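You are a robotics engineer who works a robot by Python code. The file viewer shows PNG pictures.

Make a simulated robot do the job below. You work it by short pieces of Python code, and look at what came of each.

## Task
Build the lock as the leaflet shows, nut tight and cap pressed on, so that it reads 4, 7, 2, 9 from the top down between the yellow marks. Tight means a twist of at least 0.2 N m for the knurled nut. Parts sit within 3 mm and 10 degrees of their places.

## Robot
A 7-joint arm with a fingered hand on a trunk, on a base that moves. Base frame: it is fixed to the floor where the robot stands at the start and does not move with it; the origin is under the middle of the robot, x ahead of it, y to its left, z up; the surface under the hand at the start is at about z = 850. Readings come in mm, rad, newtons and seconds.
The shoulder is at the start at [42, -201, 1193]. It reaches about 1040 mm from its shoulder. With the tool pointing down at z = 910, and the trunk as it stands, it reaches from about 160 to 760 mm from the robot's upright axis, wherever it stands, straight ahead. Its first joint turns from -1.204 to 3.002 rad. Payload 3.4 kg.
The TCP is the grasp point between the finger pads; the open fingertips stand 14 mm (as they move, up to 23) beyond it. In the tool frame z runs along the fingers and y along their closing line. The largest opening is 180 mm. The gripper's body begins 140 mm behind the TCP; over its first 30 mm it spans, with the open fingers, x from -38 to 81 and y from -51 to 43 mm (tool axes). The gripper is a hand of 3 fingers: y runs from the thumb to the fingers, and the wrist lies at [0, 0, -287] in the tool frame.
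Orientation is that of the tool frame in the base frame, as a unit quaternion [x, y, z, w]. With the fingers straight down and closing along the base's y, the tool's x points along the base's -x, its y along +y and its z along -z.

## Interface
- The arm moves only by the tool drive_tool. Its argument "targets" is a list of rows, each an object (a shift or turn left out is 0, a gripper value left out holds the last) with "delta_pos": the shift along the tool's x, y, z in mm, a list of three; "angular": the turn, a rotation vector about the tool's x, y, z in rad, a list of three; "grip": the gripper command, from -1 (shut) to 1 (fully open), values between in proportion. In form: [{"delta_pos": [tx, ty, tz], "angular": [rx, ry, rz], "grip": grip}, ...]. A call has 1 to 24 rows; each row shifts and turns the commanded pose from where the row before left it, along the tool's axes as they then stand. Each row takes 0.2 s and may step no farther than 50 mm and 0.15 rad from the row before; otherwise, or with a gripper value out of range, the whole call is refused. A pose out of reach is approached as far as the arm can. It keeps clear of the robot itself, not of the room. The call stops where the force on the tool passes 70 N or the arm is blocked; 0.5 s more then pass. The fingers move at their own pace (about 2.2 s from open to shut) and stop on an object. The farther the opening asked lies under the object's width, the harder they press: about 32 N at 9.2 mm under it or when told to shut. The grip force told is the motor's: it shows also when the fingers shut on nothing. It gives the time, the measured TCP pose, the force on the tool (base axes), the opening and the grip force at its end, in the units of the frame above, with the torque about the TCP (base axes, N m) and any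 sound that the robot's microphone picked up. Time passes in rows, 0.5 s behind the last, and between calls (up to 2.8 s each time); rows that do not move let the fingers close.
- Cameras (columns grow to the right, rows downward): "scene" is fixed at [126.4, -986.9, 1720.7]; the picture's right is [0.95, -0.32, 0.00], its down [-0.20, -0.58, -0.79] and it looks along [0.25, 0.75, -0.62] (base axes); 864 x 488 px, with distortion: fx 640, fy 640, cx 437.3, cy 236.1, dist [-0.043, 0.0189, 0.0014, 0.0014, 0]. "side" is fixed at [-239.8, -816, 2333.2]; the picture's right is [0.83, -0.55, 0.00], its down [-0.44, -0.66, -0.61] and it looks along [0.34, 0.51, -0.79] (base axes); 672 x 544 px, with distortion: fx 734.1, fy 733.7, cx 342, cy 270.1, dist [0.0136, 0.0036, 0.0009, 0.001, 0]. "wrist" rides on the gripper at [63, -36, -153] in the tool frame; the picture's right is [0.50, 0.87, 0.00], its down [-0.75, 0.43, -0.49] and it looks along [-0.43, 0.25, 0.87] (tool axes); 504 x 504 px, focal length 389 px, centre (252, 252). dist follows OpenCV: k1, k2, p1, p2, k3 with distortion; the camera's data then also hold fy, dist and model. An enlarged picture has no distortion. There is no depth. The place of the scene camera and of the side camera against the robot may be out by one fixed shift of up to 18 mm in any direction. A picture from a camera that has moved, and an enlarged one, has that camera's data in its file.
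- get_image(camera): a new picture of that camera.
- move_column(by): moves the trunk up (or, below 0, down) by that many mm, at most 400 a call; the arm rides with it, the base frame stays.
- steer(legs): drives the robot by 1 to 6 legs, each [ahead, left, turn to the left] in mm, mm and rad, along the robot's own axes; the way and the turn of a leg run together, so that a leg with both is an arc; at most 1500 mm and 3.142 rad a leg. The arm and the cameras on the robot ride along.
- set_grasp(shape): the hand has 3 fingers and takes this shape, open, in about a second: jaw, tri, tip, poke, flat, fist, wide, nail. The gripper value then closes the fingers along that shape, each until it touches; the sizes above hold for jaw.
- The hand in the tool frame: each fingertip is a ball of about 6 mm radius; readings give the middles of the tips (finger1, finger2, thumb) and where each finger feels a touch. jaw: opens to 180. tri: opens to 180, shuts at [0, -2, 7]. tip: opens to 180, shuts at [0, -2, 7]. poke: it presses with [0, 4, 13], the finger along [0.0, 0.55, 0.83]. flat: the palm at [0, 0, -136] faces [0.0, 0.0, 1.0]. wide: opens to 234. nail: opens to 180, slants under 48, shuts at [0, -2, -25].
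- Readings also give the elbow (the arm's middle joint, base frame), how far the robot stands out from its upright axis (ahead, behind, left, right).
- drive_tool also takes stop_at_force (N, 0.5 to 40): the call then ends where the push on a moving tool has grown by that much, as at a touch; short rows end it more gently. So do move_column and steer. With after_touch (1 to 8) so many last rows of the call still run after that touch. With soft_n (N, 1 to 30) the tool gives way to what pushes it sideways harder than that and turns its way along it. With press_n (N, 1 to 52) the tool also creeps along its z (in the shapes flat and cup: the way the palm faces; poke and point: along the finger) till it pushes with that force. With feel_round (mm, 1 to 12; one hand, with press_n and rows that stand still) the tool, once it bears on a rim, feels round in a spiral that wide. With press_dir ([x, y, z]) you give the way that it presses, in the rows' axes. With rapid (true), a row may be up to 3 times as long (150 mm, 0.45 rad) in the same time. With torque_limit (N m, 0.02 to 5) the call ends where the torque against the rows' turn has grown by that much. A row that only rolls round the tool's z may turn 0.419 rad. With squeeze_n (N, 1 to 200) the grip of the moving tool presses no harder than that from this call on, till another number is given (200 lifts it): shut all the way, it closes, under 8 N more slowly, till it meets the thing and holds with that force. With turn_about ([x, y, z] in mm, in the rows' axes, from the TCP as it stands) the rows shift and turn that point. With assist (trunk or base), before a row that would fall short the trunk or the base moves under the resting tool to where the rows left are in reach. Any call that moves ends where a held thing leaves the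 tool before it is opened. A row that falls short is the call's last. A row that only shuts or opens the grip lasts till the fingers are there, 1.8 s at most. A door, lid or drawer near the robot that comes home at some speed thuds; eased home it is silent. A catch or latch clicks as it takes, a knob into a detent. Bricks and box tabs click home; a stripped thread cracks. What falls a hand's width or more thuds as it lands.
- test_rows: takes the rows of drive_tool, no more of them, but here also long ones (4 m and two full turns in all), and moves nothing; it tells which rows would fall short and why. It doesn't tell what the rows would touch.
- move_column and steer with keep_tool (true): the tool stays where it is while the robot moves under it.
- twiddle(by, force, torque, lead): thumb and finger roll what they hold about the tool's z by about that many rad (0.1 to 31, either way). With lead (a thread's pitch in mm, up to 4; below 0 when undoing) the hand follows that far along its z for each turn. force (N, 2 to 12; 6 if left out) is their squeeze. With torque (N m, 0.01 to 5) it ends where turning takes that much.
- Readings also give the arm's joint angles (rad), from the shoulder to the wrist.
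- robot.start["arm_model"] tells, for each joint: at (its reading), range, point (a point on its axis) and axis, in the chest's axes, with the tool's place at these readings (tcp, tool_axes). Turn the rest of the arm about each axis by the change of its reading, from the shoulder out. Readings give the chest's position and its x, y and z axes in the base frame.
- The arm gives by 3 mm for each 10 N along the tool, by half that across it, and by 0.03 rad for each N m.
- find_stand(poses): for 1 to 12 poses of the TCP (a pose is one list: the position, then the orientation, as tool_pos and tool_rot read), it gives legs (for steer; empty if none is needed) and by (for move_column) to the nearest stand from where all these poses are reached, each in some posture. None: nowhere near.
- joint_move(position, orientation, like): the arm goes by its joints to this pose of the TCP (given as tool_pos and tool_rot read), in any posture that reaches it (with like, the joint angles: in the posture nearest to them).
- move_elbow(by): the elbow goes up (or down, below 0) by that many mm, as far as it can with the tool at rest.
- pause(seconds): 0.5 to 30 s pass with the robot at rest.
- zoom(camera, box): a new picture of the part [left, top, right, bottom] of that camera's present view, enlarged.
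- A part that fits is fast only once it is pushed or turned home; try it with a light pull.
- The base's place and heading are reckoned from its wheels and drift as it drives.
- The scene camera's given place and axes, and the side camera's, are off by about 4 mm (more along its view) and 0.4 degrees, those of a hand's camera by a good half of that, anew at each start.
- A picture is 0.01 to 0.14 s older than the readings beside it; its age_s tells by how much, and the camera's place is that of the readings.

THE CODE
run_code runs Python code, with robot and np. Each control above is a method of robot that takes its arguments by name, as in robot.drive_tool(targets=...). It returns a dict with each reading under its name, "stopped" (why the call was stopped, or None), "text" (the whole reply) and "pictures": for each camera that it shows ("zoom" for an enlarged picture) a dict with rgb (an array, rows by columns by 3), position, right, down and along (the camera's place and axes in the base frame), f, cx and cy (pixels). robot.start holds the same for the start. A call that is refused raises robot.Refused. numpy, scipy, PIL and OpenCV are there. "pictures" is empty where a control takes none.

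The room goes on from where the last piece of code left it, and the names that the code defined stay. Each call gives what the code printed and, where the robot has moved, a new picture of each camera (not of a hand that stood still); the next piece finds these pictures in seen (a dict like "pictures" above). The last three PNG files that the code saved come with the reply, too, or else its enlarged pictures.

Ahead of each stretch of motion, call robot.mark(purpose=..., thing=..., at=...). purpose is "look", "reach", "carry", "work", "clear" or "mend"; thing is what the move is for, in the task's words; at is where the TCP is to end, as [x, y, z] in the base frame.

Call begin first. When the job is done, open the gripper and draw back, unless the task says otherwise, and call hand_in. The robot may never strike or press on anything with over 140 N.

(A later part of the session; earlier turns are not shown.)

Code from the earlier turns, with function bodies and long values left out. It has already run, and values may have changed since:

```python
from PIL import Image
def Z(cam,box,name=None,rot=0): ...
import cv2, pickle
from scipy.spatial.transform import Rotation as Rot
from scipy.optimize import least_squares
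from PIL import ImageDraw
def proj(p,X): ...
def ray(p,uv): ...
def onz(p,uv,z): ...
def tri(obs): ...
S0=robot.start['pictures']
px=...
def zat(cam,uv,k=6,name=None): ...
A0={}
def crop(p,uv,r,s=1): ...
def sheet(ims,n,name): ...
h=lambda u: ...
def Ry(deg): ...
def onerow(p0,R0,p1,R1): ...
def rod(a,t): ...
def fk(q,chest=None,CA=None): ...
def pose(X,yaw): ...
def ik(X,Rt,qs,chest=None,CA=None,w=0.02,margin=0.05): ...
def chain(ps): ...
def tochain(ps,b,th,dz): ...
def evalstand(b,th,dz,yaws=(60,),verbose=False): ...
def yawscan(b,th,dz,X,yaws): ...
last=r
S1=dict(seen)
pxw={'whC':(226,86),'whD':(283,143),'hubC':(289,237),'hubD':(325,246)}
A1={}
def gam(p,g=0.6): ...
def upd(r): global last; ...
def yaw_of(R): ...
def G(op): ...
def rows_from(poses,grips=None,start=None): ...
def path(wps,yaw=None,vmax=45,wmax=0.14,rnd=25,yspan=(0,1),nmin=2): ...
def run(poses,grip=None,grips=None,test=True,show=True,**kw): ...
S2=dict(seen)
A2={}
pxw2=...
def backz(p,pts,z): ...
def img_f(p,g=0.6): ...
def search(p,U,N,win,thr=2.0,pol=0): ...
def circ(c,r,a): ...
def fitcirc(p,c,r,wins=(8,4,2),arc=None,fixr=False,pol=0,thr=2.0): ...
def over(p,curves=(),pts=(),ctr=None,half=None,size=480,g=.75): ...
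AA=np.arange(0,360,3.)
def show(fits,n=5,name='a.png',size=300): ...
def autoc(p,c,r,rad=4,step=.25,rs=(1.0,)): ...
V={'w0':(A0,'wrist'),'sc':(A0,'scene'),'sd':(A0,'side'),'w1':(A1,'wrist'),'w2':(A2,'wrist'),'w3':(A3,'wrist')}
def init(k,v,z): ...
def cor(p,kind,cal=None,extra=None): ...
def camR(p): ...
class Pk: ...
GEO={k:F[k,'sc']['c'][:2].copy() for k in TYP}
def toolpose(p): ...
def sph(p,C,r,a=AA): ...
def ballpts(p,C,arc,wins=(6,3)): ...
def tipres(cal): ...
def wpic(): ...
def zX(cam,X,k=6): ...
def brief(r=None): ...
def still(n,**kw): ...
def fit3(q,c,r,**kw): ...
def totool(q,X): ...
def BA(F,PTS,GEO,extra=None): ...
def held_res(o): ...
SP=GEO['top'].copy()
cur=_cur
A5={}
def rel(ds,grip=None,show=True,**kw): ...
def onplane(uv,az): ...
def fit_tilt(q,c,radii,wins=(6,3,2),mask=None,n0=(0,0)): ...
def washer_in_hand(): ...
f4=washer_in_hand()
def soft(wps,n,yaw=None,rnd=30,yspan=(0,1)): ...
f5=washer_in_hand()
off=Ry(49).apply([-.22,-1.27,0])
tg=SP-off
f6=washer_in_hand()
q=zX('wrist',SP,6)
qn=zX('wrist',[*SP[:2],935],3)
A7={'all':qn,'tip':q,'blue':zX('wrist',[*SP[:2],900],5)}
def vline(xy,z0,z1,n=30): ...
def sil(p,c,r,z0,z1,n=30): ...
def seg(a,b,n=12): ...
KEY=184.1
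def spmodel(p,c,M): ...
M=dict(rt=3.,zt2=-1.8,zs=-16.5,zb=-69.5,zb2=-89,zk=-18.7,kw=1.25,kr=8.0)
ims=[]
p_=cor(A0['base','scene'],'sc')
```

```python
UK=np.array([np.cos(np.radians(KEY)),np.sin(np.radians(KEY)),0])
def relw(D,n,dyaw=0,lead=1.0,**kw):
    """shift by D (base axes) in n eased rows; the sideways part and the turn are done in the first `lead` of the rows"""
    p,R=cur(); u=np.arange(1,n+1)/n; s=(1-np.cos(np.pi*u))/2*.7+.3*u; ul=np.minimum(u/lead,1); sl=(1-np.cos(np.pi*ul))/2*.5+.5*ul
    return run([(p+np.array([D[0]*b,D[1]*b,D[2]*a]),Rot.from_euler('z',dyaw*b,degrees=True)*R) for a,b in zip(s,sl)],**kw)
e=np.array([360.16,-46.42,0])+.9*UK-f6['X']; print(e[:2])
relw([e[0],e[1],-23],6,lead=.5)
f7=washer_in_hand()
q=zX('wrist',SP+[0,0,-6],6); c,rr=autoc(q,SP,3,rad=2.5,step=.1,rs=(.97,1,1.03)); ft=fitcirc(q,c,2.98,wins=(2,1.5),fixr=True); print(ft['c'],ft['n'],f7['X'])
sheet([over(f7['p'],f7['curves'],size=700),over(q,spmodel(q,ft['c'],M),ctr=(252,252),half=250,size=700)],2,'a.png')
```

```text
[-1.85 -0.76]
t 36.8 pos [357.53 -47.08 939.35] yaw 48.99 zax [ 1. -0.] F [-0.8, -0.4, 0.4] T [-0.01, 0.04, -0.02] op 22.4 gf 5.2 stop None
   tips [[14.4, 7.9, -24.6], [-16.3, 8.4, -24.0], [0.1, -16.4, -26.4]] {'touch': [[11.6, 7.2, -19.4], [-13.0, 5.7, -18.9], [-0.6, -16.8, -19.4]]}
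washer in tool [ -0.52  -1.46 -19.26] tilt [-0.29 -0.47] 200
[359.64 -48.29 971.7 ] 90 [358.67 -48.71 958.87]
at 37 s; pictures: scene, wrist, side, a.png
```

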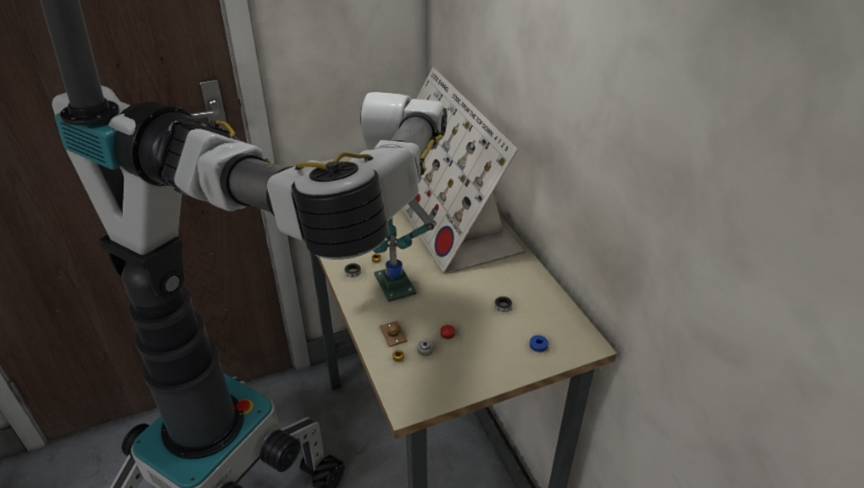

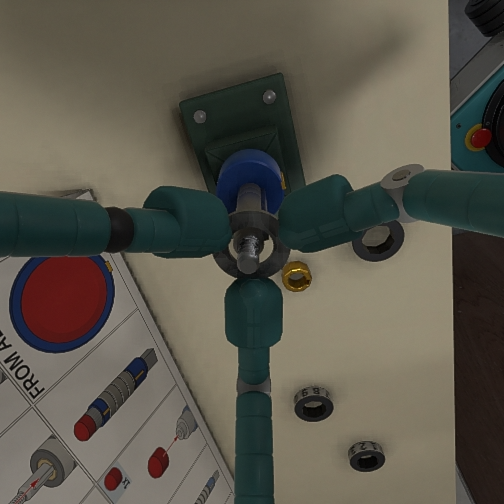

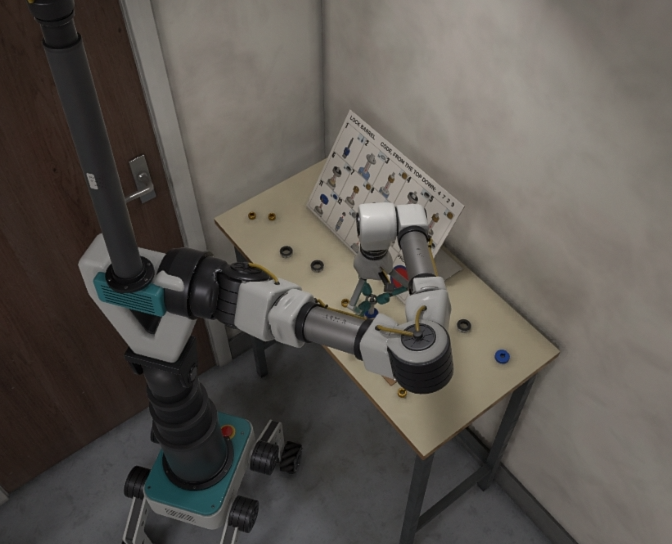

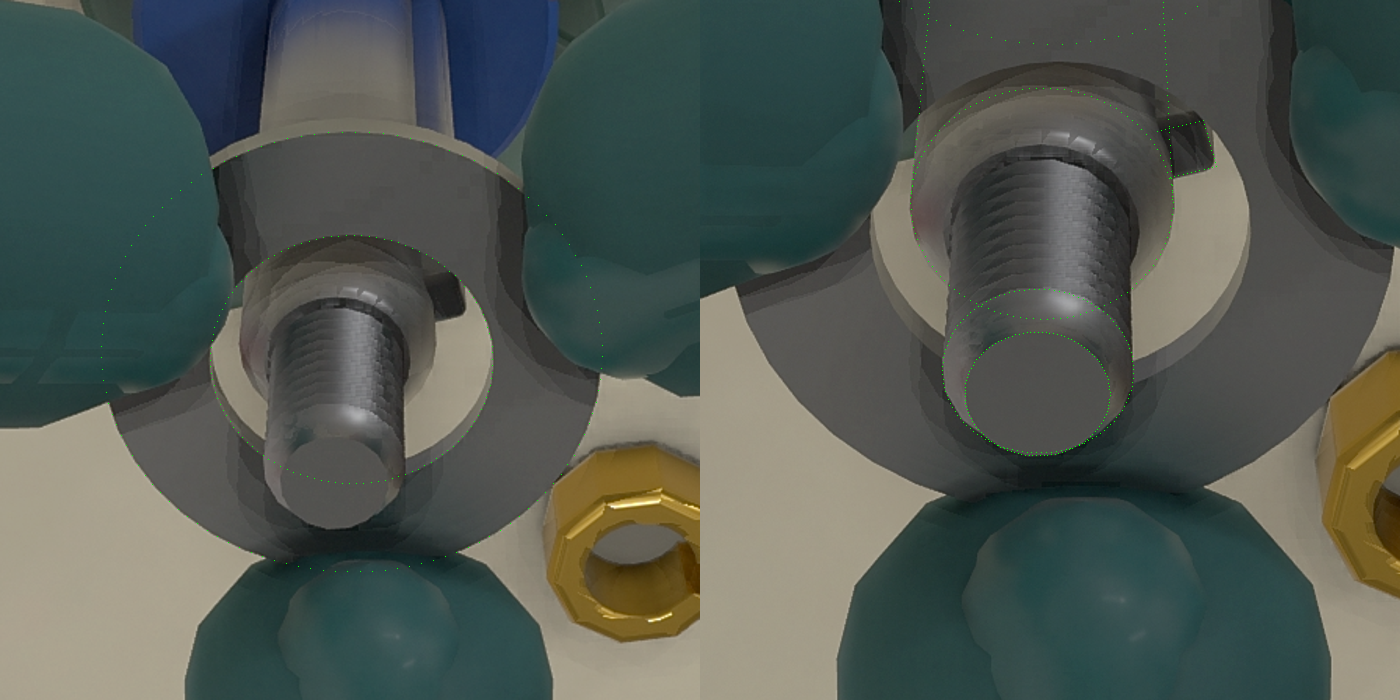

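```python
relw([.2,.3,-54.2],13,lead=.3,stop_at_force=2)
f8=washer_in_hand()
q=zX('scene',[*SP[:2],915],6)
sheet([over(f8['p'],f8['curves'],size=700),over(q,[circ([*SP[:2],904.8],15,AA)],half=120,size=700)],2,'a.png'); print(f8['X'])
```

```text
t 39.9 pos [357.28 -45.02 886.8 ] yaw 49.08 zax [ 1. -1.] F [-0.5, -0.1, 1.7] T [-0.01, -0.04, -0.01] op 22.8 gf 5.2 stop None
   tips [[14.4, 7.9, -24.6], [-16.3, 8.4, -24.0], [0.1, -16.4, -26.4]] {'touch': [[10.8, 6.7, -18.8], [-13.3, 6.0, -18.8], [0.5, -16.1, -18.8]]}
washer in tool [ -0.38  -1.71 -19.67] tilt [-0.21 -0.78] 150
[359.08 -46.23 905.27]
at 40 s; pictures: scene, wrist, side, a.png
```

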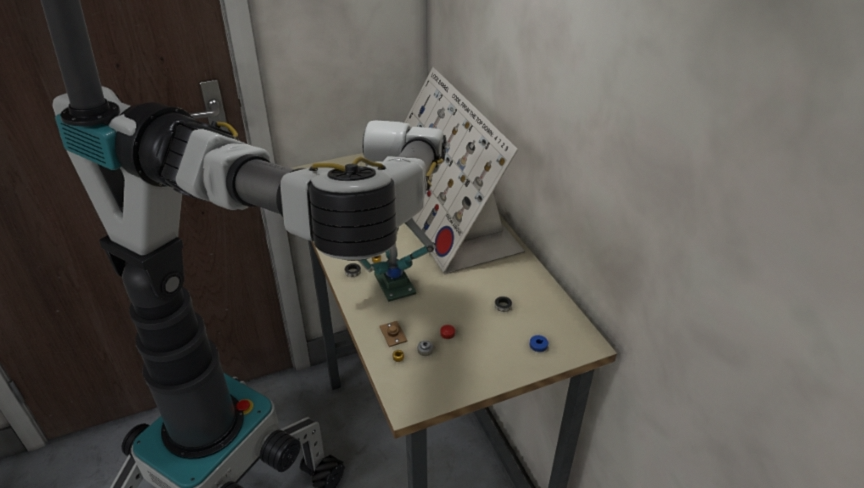

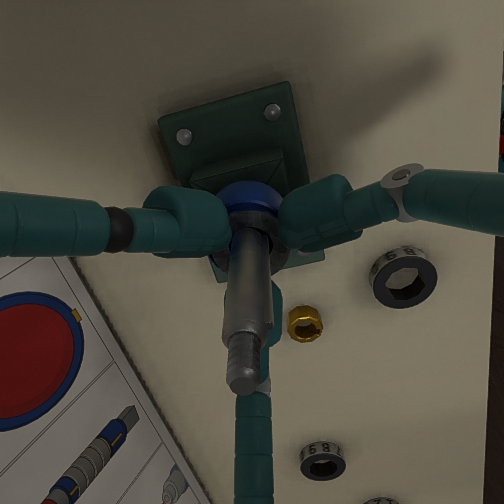

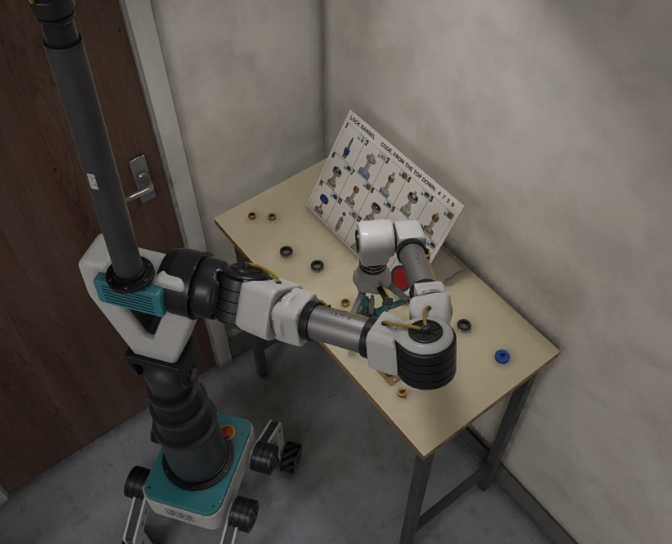

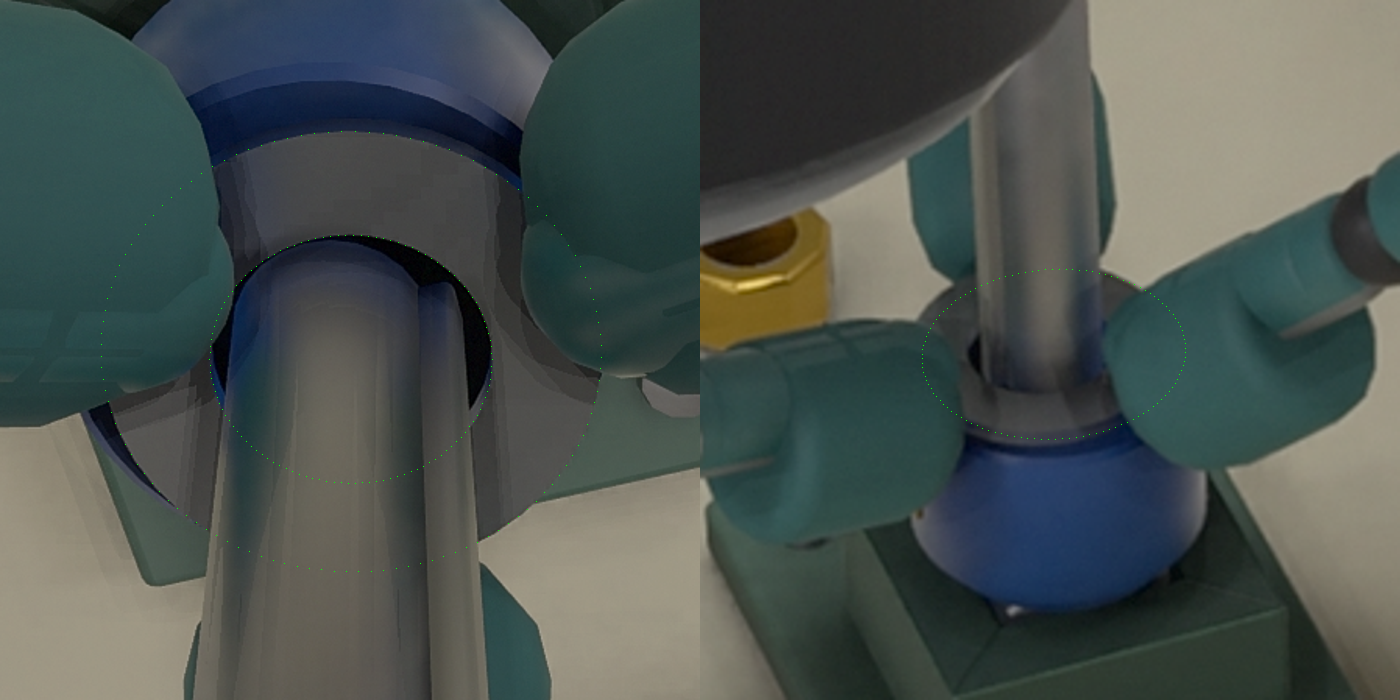

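```python
def ismask(q,E,N):
    ok=np.ones(len(E),bool)
    for s_ in (-4,4):
        Q=E+N*s_; col=img_f(q)[np.clip(Q[:,1].astype(int),0,q['rgb'].shape[0]-1),np.clip(Q[:,0].astype(int),0,q['rgb'].shape[1]-1)]
        ok&=~((col[:,1]-col[:,0]>12)&(col[:,2]-col[:,0]>8)&(col[:,2]-col[:,1]<15))
    return ok
def polyseg(ap,z,ang,n=8,which=range(10),trim=.12):
    out=[]; hw=ap*np.tan(np.pi/10)*(1-trim)
    for i in which:
        a=np.radians(ang+36*i); u=np.array([np.cos(a),np.sin(a),0]); v=np.array([-u[1],u[0],0]); out.append(seg(u*ap-v*hw+[0,0,z],u*ap+v*hw+[0,0,z],n))
    return out
def facing(ang,az,sgn=1,lim=.15): return [i for i in range(10) if sgn*np.cos(np.radians(ang+36*i-az))>lim]
def keyseg(ang,r0,r1,hw,z=0):
    a=np.radians(ang); u=np.array([np.cos(a),np.sin(a),0]); v=np.array([-u[1],u[0],0]); Z_=np.array([0,0,z])
    return [seg(u*r0+v*hw+Z_,u*(r1-.3)+v*hw+Z_,6),seg(u*r1+v*(hw-.3)+Z_,u*r1-v*(hw-.3)+Z_,8),seg(u*r0-v*hw+Z_,u*(r1-.3)-v*hw+Z_,6)]
def hubmodel(ang,az,D):
    c=[circ([0,0,0],D['ri'],ang+np.arange(25,336,4.))]+keyseg(ang,D['ri']+.2,D['kr'],D['kw'])
    c+=polyseg(D['ap'],-D['ch'],ang,which=facing(D.get('a0',ang),az,-1))+polyseg(D['ap'],-D['h']+D['ch'],ang,which=facing(D.get('a0',ang),az,1))
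    return c
def modelfit(views,model,x0,prior,wins=(6,3,2),thr=2.5,mask=True):
    """views: pictures; model(x,i) -> list of 3-D polylines; prior: sigma of each parameter"""
    x=np.array(x0,float); x0=x.copy(); prior=np.array(prior,float); fr=np.where(prior>0)[0]
    for win in wins:
        obs=[]
        for i,q in enumerate(views):
            cs=model(x,i); U=np.vstack([proj(q,c) for c in cs]); T_=np.vstack([np.gradient(proj(q,c),axis=0) for c in cs])
            N=np.c_[T_[:,1],-T_[:,0]]; N/=np.linalg.norm(N,axis=1)[:,None]+1e-12
            E,ok=search(q,U,N,win,thr)
            if mask: ok&=ismask(q,E,N)
            obs.append((E,N,ok))
        def res(y):
            z=x.copy(); z[fr]=y; out=[]
            for i,(q,(E,N,ok)) in enumerate(zip(views,obs)):
                out.append((((proj(q,np.vstack(model(z,i)))-E)*N).sum(1))[ok])
            return np.concatenate(out),(y-x0[fr])/prior[fr]
        fs=max(.5,win/5)
        def rr(y):
            a,b=res(y); return np.r_[np.sign(a)*fs*np.sqrt(np.log1p((a/fs)**2))/1.2,b]
        s=least_squares(rr,x[fr],x_scale='jac'); x[fr]=s.x
    a,_=res(s.x); sd=np.zeros(len(x)); sd[fr]=np.sqrt(np.diag(np.linalg.pinv(s.jac.T@s.jac)))
    return x,sd,(int((np.abs(a)<1).sum()),len(a))
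def azim(q,c): return np.degrees(np.arctan2(*(q['position'][:2]-np.array(c)[:2])[::-1]))
def coarse(q,model,x0,idx,grids):
    I=img_f(q); gy,gx=np.gradient(I,axis=(0,1)); best=(-1,None); x0=np.array(x0,float)
    for a in grids[2]:
        x=x0.copy(); x[idx[2]]+=a; cs=model(x,0); U=np.vstack([proj(q,c) for c in cs]); T_=np.vstack([np.gradient(proj(q,c),axis=0) for c in cs]); N=np.c_[T_[:,1],-T_[:,0]]; N/=np.linalg.norm(N,axis=1)[:,None]+1e-12
        c=np.vstack(cs).mean(0); J=np.c_[(proj(q,c+[1,0,0])-proj(q,c))[0],(proj(q,c+[0,1,0])-proj(q,c))[0]]
        Dl=np.array(np.meshgrid(grids[0],grids[1])).reshape(2,-1).T; Q=U[None]+(Dl@J.T)[:,None]
        xx=np.clip(np.rint(Q[...,0]).astype(int),0,I.shape[1]-1); yy=np.clip(np.rint(Q[...,1]).astype(int),0,I.shape[0]-1)
        sc=np.minimum(np.linalg.norm(gx[yy,xx]*N[None,:,0,None]+gy[yy,xx]*N[None,:,1,None],axis=-1),8).sum(1); i=sc.argmax()
        if sc[i]>best[0]: y=x.copy(); y[idx[0]]+=Dl[i,0]; y[idx[1]]+=Dl[i,1]; best=(sc[i],y)
    return best[1]
HD=dict(ri=6.4,kr=8.5,kw=1.7,ap=10.,ch=.6,h=10.)
def fithub(q,x0,D=None,free=False,rad=3,da=12,sz=0):
    D=dict(D or HD); az=azim(q,x0); D['a0']=x0[3]; ks=list(HD)
    def model(x,i):
        d=dict(D); d.update(zip(ks,x[4:])); return [c+x[:3] for c in hubmodel(x[3],az,d)]
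    x=np.r_[x0,[D[k] for k in ks]]; g=np.arange(-rad,rad+.01,.15)
    x=coarse(q,model,x,(0,1,3),(g,g,np.arange(-da,da+.1,2)))
    x,sd,n=modelfit([q],model,x,[5,5,sz,20]+[.5*free]*len(ks),wins=(4,3,2))
    return dict(x=x,sd=sd,n=n,p=q,curves=model(x,0))
hb=cor(A0['hubB','wrist'],'w0'); c=onz(cor(S0['wrist'],'w0'),px['hubB']['wrist'],860); print(c)
qB=zX('wrist',[341,40,860])
fits=[fithub(q_,[c[0],c[1],860,165],free=True,rad=4) for q_ in (hb,A5['sp'],qB,cor(A0['hubB','scene'],'sc'))]
for f in fits: print(f['x'],f['n'])
sheet([over(f['p'],f['curves'],size=600) for f in fits],2,'a.png')
```

```text
[341.86  36.28 860.  ]
[342.63  38.13 860.   159.26   6.29   8.47   2.04   9.98   0.78  10.79] (133, 168)
[341.3   35.64 860.   159.15   6.19   8.45   1.89   9.89   0.54  10.62] (137, 151)
[343.41  36.92 860.   159.39   6.19   8.43   1.9    9.93   0.62  10.67] (150, 166)
[342.76  38.3  860.   158.77   6.01   8.86   1.69   9.81   0.47  10.8 ] (127, 159)
at 40 s; pictures: a.png
```

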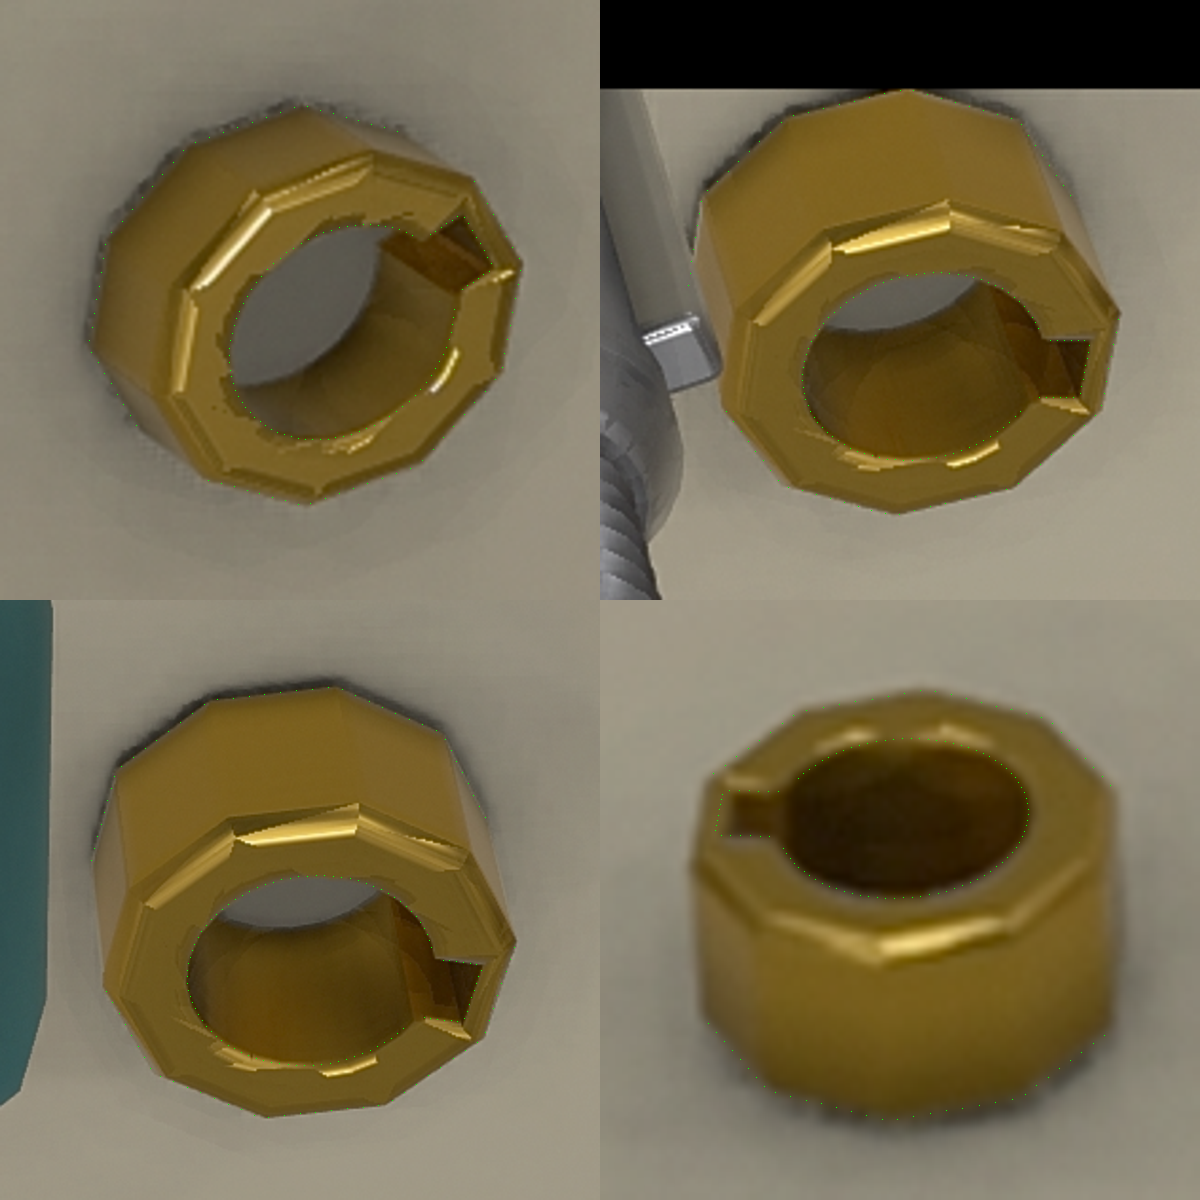

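```python
HD=dict(ri=6.25,kr=8.5,kw=1.92,ap=10.,ch=.6,h=10.7)
HUB={}; fits=[]
for k,a0,vs in [('hubA',5,[('sc',A0),('sd',A0),('w0',A0)]),('hubB',159,[('sc',A0),('w0',A0)]),('hubC',190,[('sc',A0),('w1',A1),('w2',A2)]),('hubD',285,[('sc',A0),('w1',A1),('w2',A2)])]:
    xs=[]
    for v,A in vs:
        cn=V[v][1]; q=cor(A[k,cn],v); Sv={'sc':S0,'sd':S0,'w0':S0,'w1':S1,'w2':S2}[v]; uv=px[k][cn] if v in('sc','sd','w0') else (pxw if v=='w1' else pxw2)[k]
        c=onz(cor(Sv[cn],v),uv,858); f=fithub(q,[c[0],c[1],860.3,a0],rad=4,da=16); print(k,v,f['x'][:4],f['n']); fits.append(f); xs.append(f['x'][:4])
    HUB[k]=np.median(xs,0)
sheet([over(f['p'],f['curves'],size=400) for f in fits],4,'a.png')
WD=dict(ro=17.,ap=10.3,ch=.5)
def wheelmodel(ang,D): return [circ([0,0,-D['ch']],D['ro'],np.arange(0,360,4.))]+polyseg(D['ap'],0,ang)
def fitwheel(q,x0,free=False,rad=2,da=18,sz=0):
    ks=list(WD)
    def model(x,i): return [c+x[:3] for c in wheelmodel(x[3],dict(zip(ks,x[4:])))]
    x=np.r_[x0,[WD[k] for k in ks]]; g=np.arange(-rad,rad+.01,.15)
    x=coarse(q,model,x,(0,1,3),(g,g,np.arange(-da,da+.1,2)))
    x,sd,n=modelfit([q],model,x,[5,5,sz,20]+[.5*free]*len(ks),wins=(4,3,2),thr=1.5)
    return dict(x=x,sd=sd,n=n,p=q,curves=model(x,0))
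def unwrap(q,c,r,z0,z1,a0,a1,ticks=(),s=12):
    a=np.arange(a0,a1,np.degrees(1/(s*r))); z=np.arange(z1,z0,-1/s); Aa,Zz=np.meshgrid(np.radians(a),z)
    U=proj(q,np.c_[c[0]+r*np.cos(Aa.ravel()),c[1]+r*np.sin(Aa.ravel()),Zz.ravel()]).astype(np.float32)
    im=Image.fromarray(cv2.remap(gam(q,.65)['rgb'],U[:,0].reshape(Aa.shape),U[:,1].reshape(Aa.shape),cv2.INTER_CUBIC)); d=ImageDraw.Draw(im)
    for t in ticks:
        t=(t-a0)%360+a0
        if t<a1: x=np.radians(t-a0)*s*r; d.line([(x,0),(x,14)],fill=(255,0,0)); d.text((x+2,2),'%.0f'%(t%360),fill=(255,255,0))
    return im
WH={}; fits=[]; ims=[]
for k in ['whA','whB','whC','whD']:
    xs=[]
    for v,(A,cn) in V.items():
        if (k,cn) not in A or (k,v)==('whA','w3'): continue
        q=cor(A[k,cn],v); f=fitwheel(q,[*GEO[k],860,250 if k in('whA','whD') else 260],free=True); print(k,v,f['x'],f['n']); xs.append(f['x'][:4]); fits.append(f)
    WH[k]=np.median(xs,0); ims.append(unwrap(cor(A0[k,'scene'],'sc'),WH[k],17,848,862,180,330,WH[k][3]+36*np.arange(10)))
sheet([over(f['p'],f['curves'],size=350) for f in fits],5,'b.png'); sheet(ims,2,'c.png')
```

```text
hubA sc [ 311.52 -238.82  860.3    -4.31] (176, 176)
hubA sd [ 311.43 -239.07  860.3    -5.07] (149, 175)
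hubA w0 [ 311.18 -239.18  860.3    -4.25] (92, 126)
hubB sc [342.62  37.86 860.3  157.67] (149, 170)
hubB w0 [342.65  37.9  860.3  159.35] (132, 166)
hubC sc [334.7  384.13 860.3  182.73] (167, 176)
hubC w1 [334.76 385.41 860.3  181.48] (143, 177)
hubC w2 [334.14 384.08 860.3  181.64] (149, 174)
hubD sc [291.74 416.99 860.3  283.09] (143, 161)
hubD w1 [291.77 417.91 860.3  281.81] (139, 162)
hubD w2 [291.14 416.64 860.3  282.64] (133, 161)
whA w0 [ 542.53 -176.11  860.    252.4    17.     10.29    0.88] (159, 165)
whA sc [ 542.8  -175.93  860.    252.79   17.     10.25    0.8 ] (158, 163)
whA sd [ 542.88 -176.1   860.    252.61   16.97   10.26    0.76] (149, 157)
whB sc [286.16  16.68 860.   255.47  17.01  10.26   0.78] (158, 161)
whB sd [286.19  16.44 860.   255.8   17.    10.26   0.74] (166, 168)
whB w2 [285.27  16.16 860.   255.7   17.12  10.36   0.83] (119, 120)
whC sc [346.12 173.67 860.   253.89  17.    10.22   0.74] (155, 164)
whC sd [346.15 173.45 860.   254.16  16.97  10.24   0.75] (156, 167)
whC w1 [346.21 174.21 860.   254.41  16.95  10.31   0.76] (155, 161)
whC w2 [345.46 173.47 860.   254.38  17.06  10.31   0.91] (162, 167)
whD sc [304.06 257.82 860.   242.56  17.01  10.19   0.78] (161, 162)
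whD sd [304.1  257.74 860.   242.51  16.94  10.25   0.79] (147, 156)
whD w1 [304.08 258.34 860.   242.66  17.    10.33   0.82] (163, 164)
whD w2 [303.3  257.73 860.   242.59  17.09  10.31   0.86] (158, 163)
at 40 s; pictures: a.png, b.png, c.png
```

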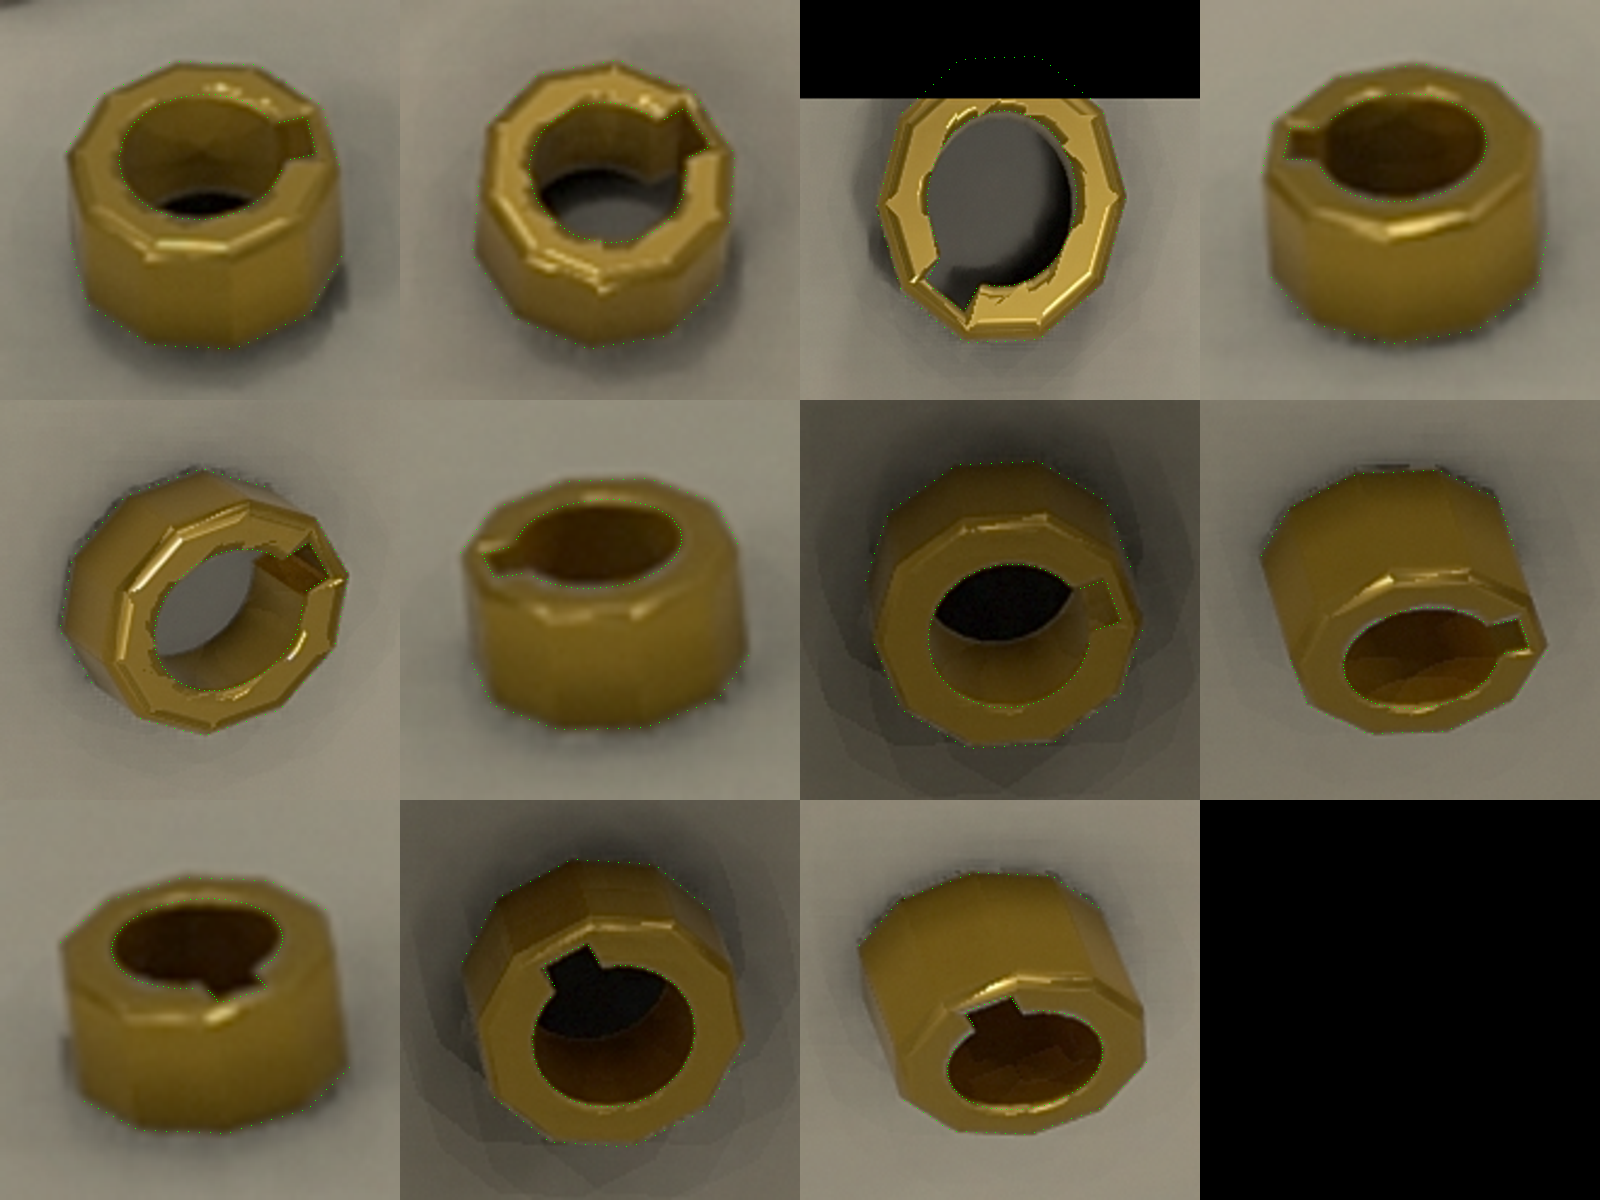

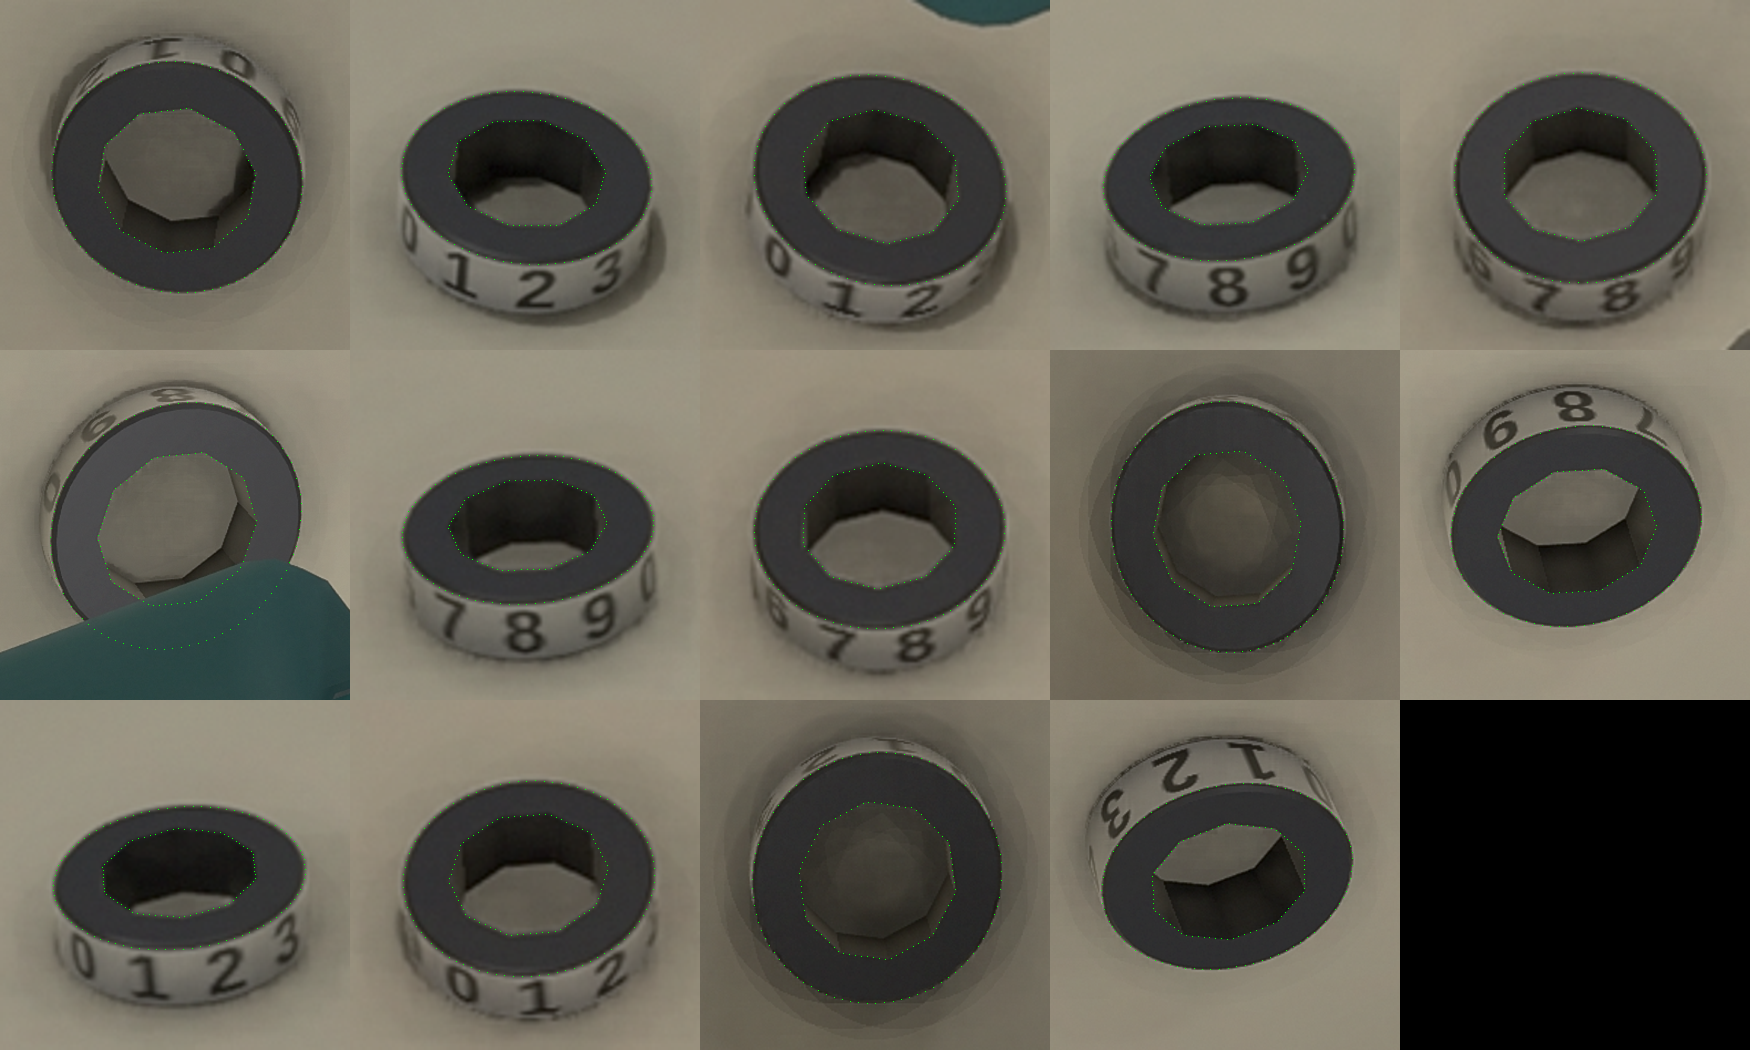

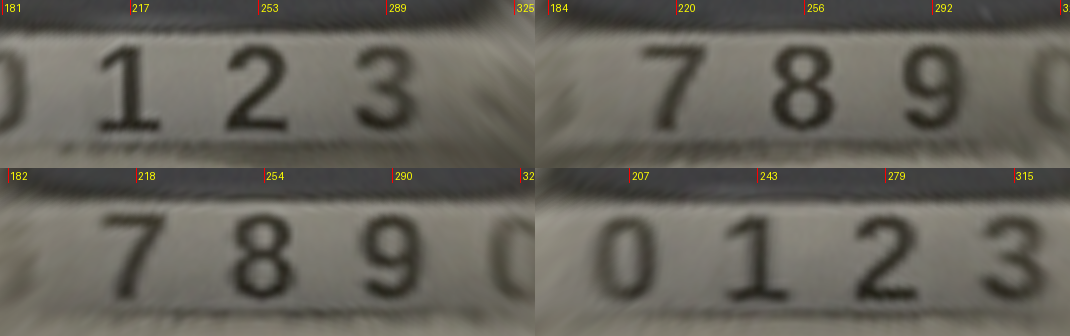

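```python
WD=dict(ro=17.,ap=10.3,ch=.8)
p,R=cur()
robot.mark(purpose="clear",thing="washer",at=[float(p[0]),float(p[1]),995])
rel([(0,0,-.5)],grip=G(42),show=False)
rel([(0,0,0)],show=False) if last['opening']<33 else None
print(last['opening'])
run(path([[p[0],p[1],995]],49,vmax=40))
hb=HUB['hubB']
robot.mark(purpose="reach",thing="first hub",at=[float(hb[0]),float(hb[1]),865])
upd(robot.set_grasp(shape='tip'))
run(path([[hb[0],hb[1]-5,990],[hb[0],hb[1],950],[hb[0],hb[1],890]],25,vmax=25,rnd=30,yspan=(0,.7)),grip=G(32))
q=zX('wrist',hb[:3],6); f=fithub(q,hb,rad=3,da=4,sz=1); print(f['x'][:4],f['sd'][:4],f['n'],totool(q,f['x'][:3]))
qs=zX('scene',[*SP[:2],915],6)
sheet([over(q,f['curves'],size=600),over(qs,[circ([*SP[:2],904.8],15,AA)],half=140,size=600)],2,'a.png')
```

```text
41.5
t 43.2 pos [356.13 -45.29 993.61] yaw 49.05 zax [ 1. -1.] F [0.3, 0.0, 0.1] T [0.01, 0.02, -0.03] op 41.6 gf 0.0 stop None
   tips [[23.2, 13.8, -25.0], [-24.0, 12.5, -24.7], [0.2, -27.2, -25.4]] {}
t 46.6 pos [344.02  38.45 888.47] yaw 25.05 zax [-4. -3.] F [-0.9, -0.8, 0.0] T [-0.01, -0.01, 0.0] op 30.9 gf 0.1 stop None
   tips [[16.7, 10.5, 5.8], [-16.3, 8.5, 6.4], [0.3, -19.8, 6.4]] {}
[342.34  38.61 860.69 158.65] [0.05 0.07 0.22 0.3 ] (158, 175) [ 0.49  0.69 28.25]
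at 47 s; pictures: scene, wrist, side, a.png
```

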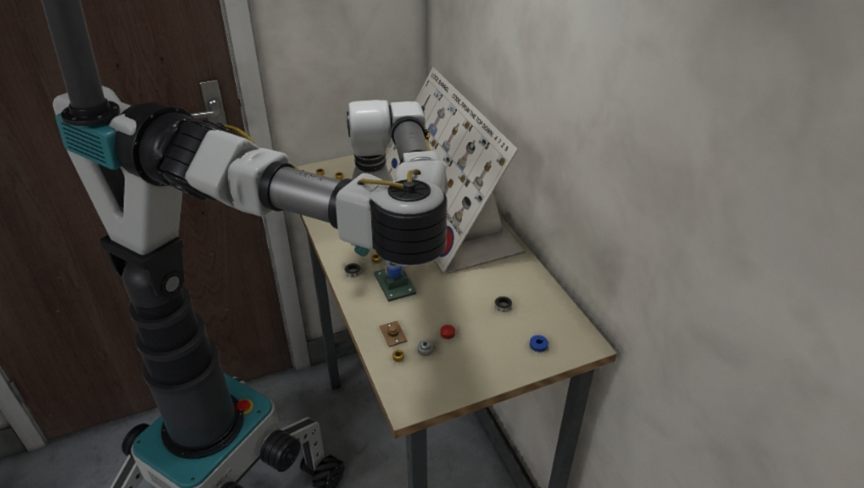

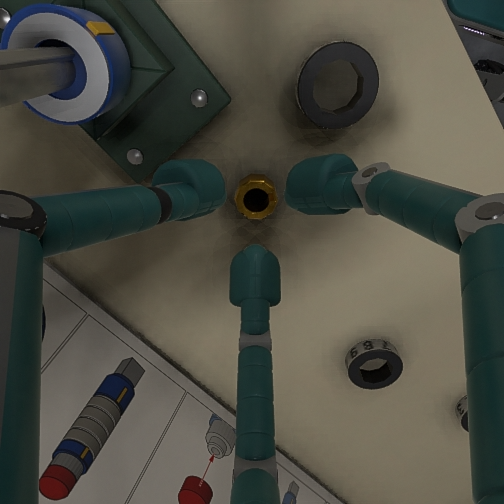

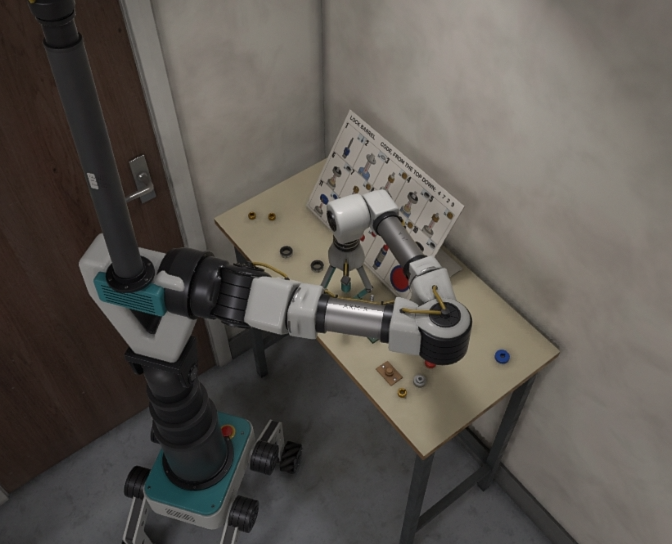

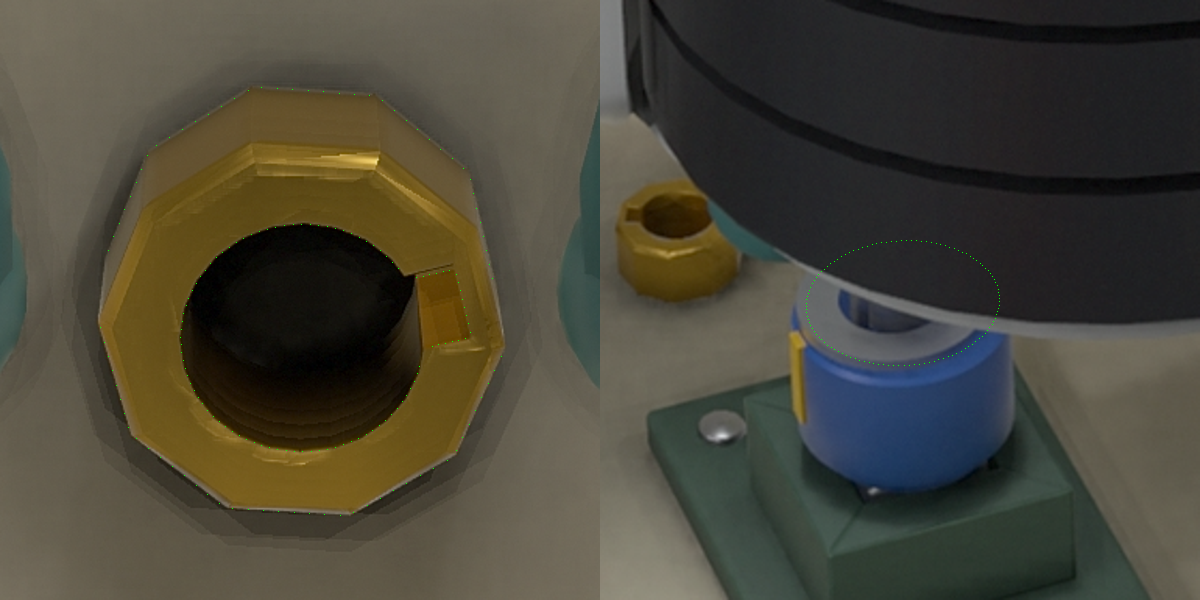

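```python
t_=totool(q,f['x'][:3])
rel([(t_[0]*.5,t_[1]*.5,4),(t_[0]*.5,t_[1]*.5,7),(0,0,7),(0,0,4),(0,0,2),(0,0,1)],stop_at_force=2)
q=zX('wrist',hb[:3],6); f=fithub(q,hb,rad=3,da=4,sz=1); print(f['x'][:4],f['sd'][:4],f['n'],totool(q,f['x'][:3]))
over(q,f['curves'],size=600).save('a.png')
```

```text
t 48.3 pos [342.48  38.64 864.85] yaw 25.05 zax [-4. -4.] F [-0.1, -0.8, -0.1] T [-0.06, 0.0, 0.01] op 32.3 gf 0.0 stop None
   tips [[18.6, 10.8, 6.3], [-19.4, 10.0, 7.0], [-0.7, -23.2, 8.4]] {}
[342.32  37.44 860.67 159.68] [0.04 0.06 0.15 0.31] (132, 173) [-0.03 -0.6   4.13]
at 48 s; pictures: scene, wrist, side, a.png
```

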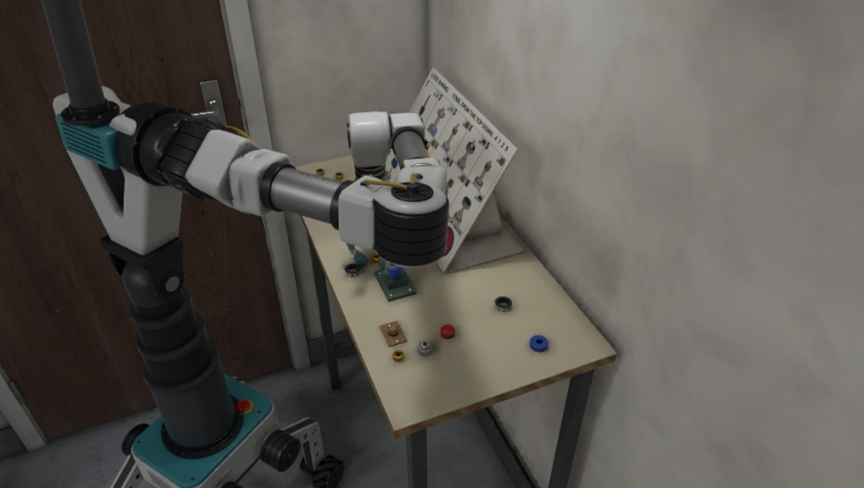

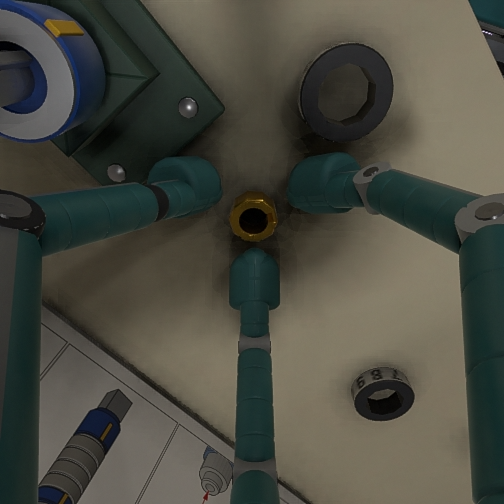

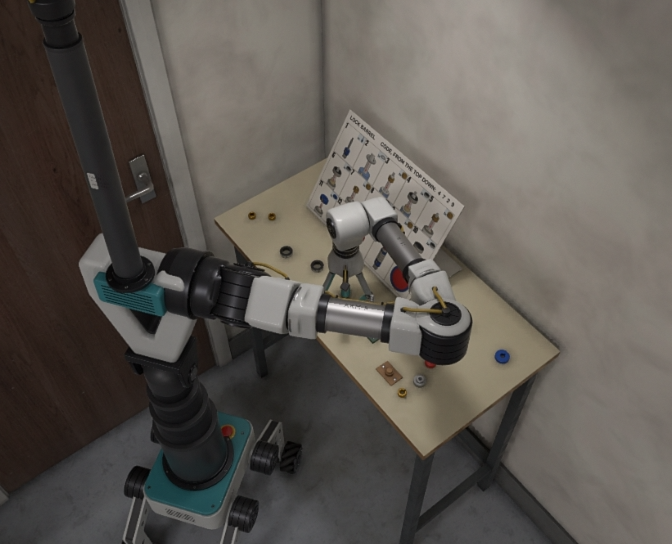

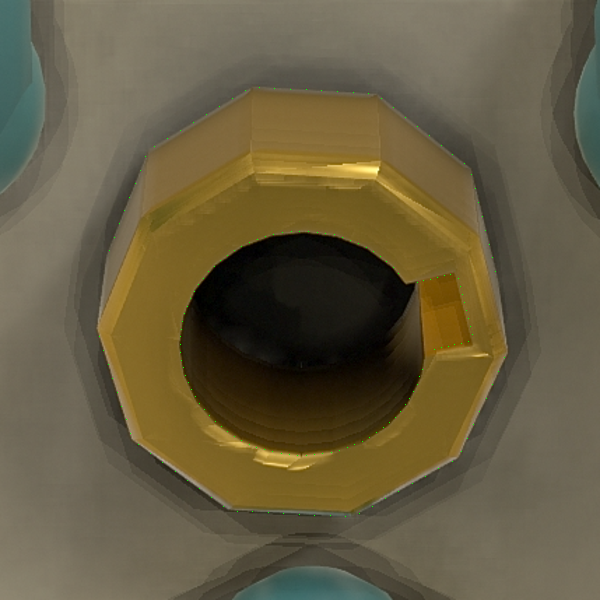

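```python
def grip(sq,**kw):
    r=upd(robot.drive_tool(targets=still(1,grip=-1),squeeze_n=sq,**kw)); brief(); return r
def tiltR(x): return Rot.from_rotvec([x[0]*1e-3,x[1]*1e-3,0])
def held(kind,t0,a_rel,rad=1.5,da=6,k=6,tiltsig=25,q=None,drop=None):
    """pose of the held part: t0 its top middle in the tool frame, a_rel its angle minus the hand's yaw"""
    tp,Rt=toolpose(wpic()); c=tp+Rt@np.array(t0,float); y=yaw_of(Rot.from_matrix(Rt)); q=q or zX('wrist',c-[0,0,2],k); az=azim(q,c)
    D=dict(HD); D['a0']=y+a_rel
    base={'hub':lambda a:hubmodel(a,az,D),'wheel':lambda a:wheelmodel(a,WD),'collar':lambda a:collarmodel(a),'nut':lambda a:nutmodel(a),'cap':lambda a:capmodel(az)}[kind]
    def model(x,i):
        Rm=tiltR(x[4:6]).as_matrix(); return [cc@Rm.T+x[:3] for cc in base(x[3])]
    g=np.arange(-rad,rad+.01,.1); x=coarse(q,model,np.r_[c,y+a_rel,0,0],(0,1,3),(g,g,np.arange(-da,da+.1,1.5)))
    x,sd,n=modelfit([q],model,x,[3,3,1,10*(da>0),tiltsig,tiltsig],wins=(5,3,2),thr=1.8)
    f=dict(x=x,sd=sd,n=n,p=q,curves=model(x,0),t=totool(q,x[:3]),a=x[3]-y)
    print(kind,'at',x[:3],'ang %.1f'%x[3],'tilt mrad',x[4:6],'sd',sd,'in tool',f['t'],'rel %.1f'%f['a'],n); return f
robot.mark(purpose="work",thing="grip the first hub",at=[342.5,38.5,865])
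grip(12)
fh=held('hub',[0,0,4.1],159.3-25); over(fh['p'],fh['curves'],size=700).save('a.png')
```

```text
t 49.9 pos [342.37  38.63 864.69] yaw 25.05 zax [-4. -4.] F [0.0, 0.2, -0.4] T [0.03, 0.01, 0.01] op 18.5 gf 11.5 stop None
   tips [[11.8, 7.5, 6.3], [-12.6, 7.8, 6.2], [0.3, -10.7, 6.1]] {'mean force': [-0.01, -0.09, 0.06], 'touch': [[9.6, 5.6, 7.1], [-10.2, 6.2, 6.5], [-0.1, -8.0, 6.2]]}
hub at [341.16  39.56 861.27] ang 155.2 tilt mrad [-41.3   -3.58] sd [0.05 0.07 0.18 0.45 4.43 5.42] in tool [0.01 1.8  3.4 ] rel 130.2 (111, 137)
at 50 s; pictures: scene, wrist, side, a.png
```

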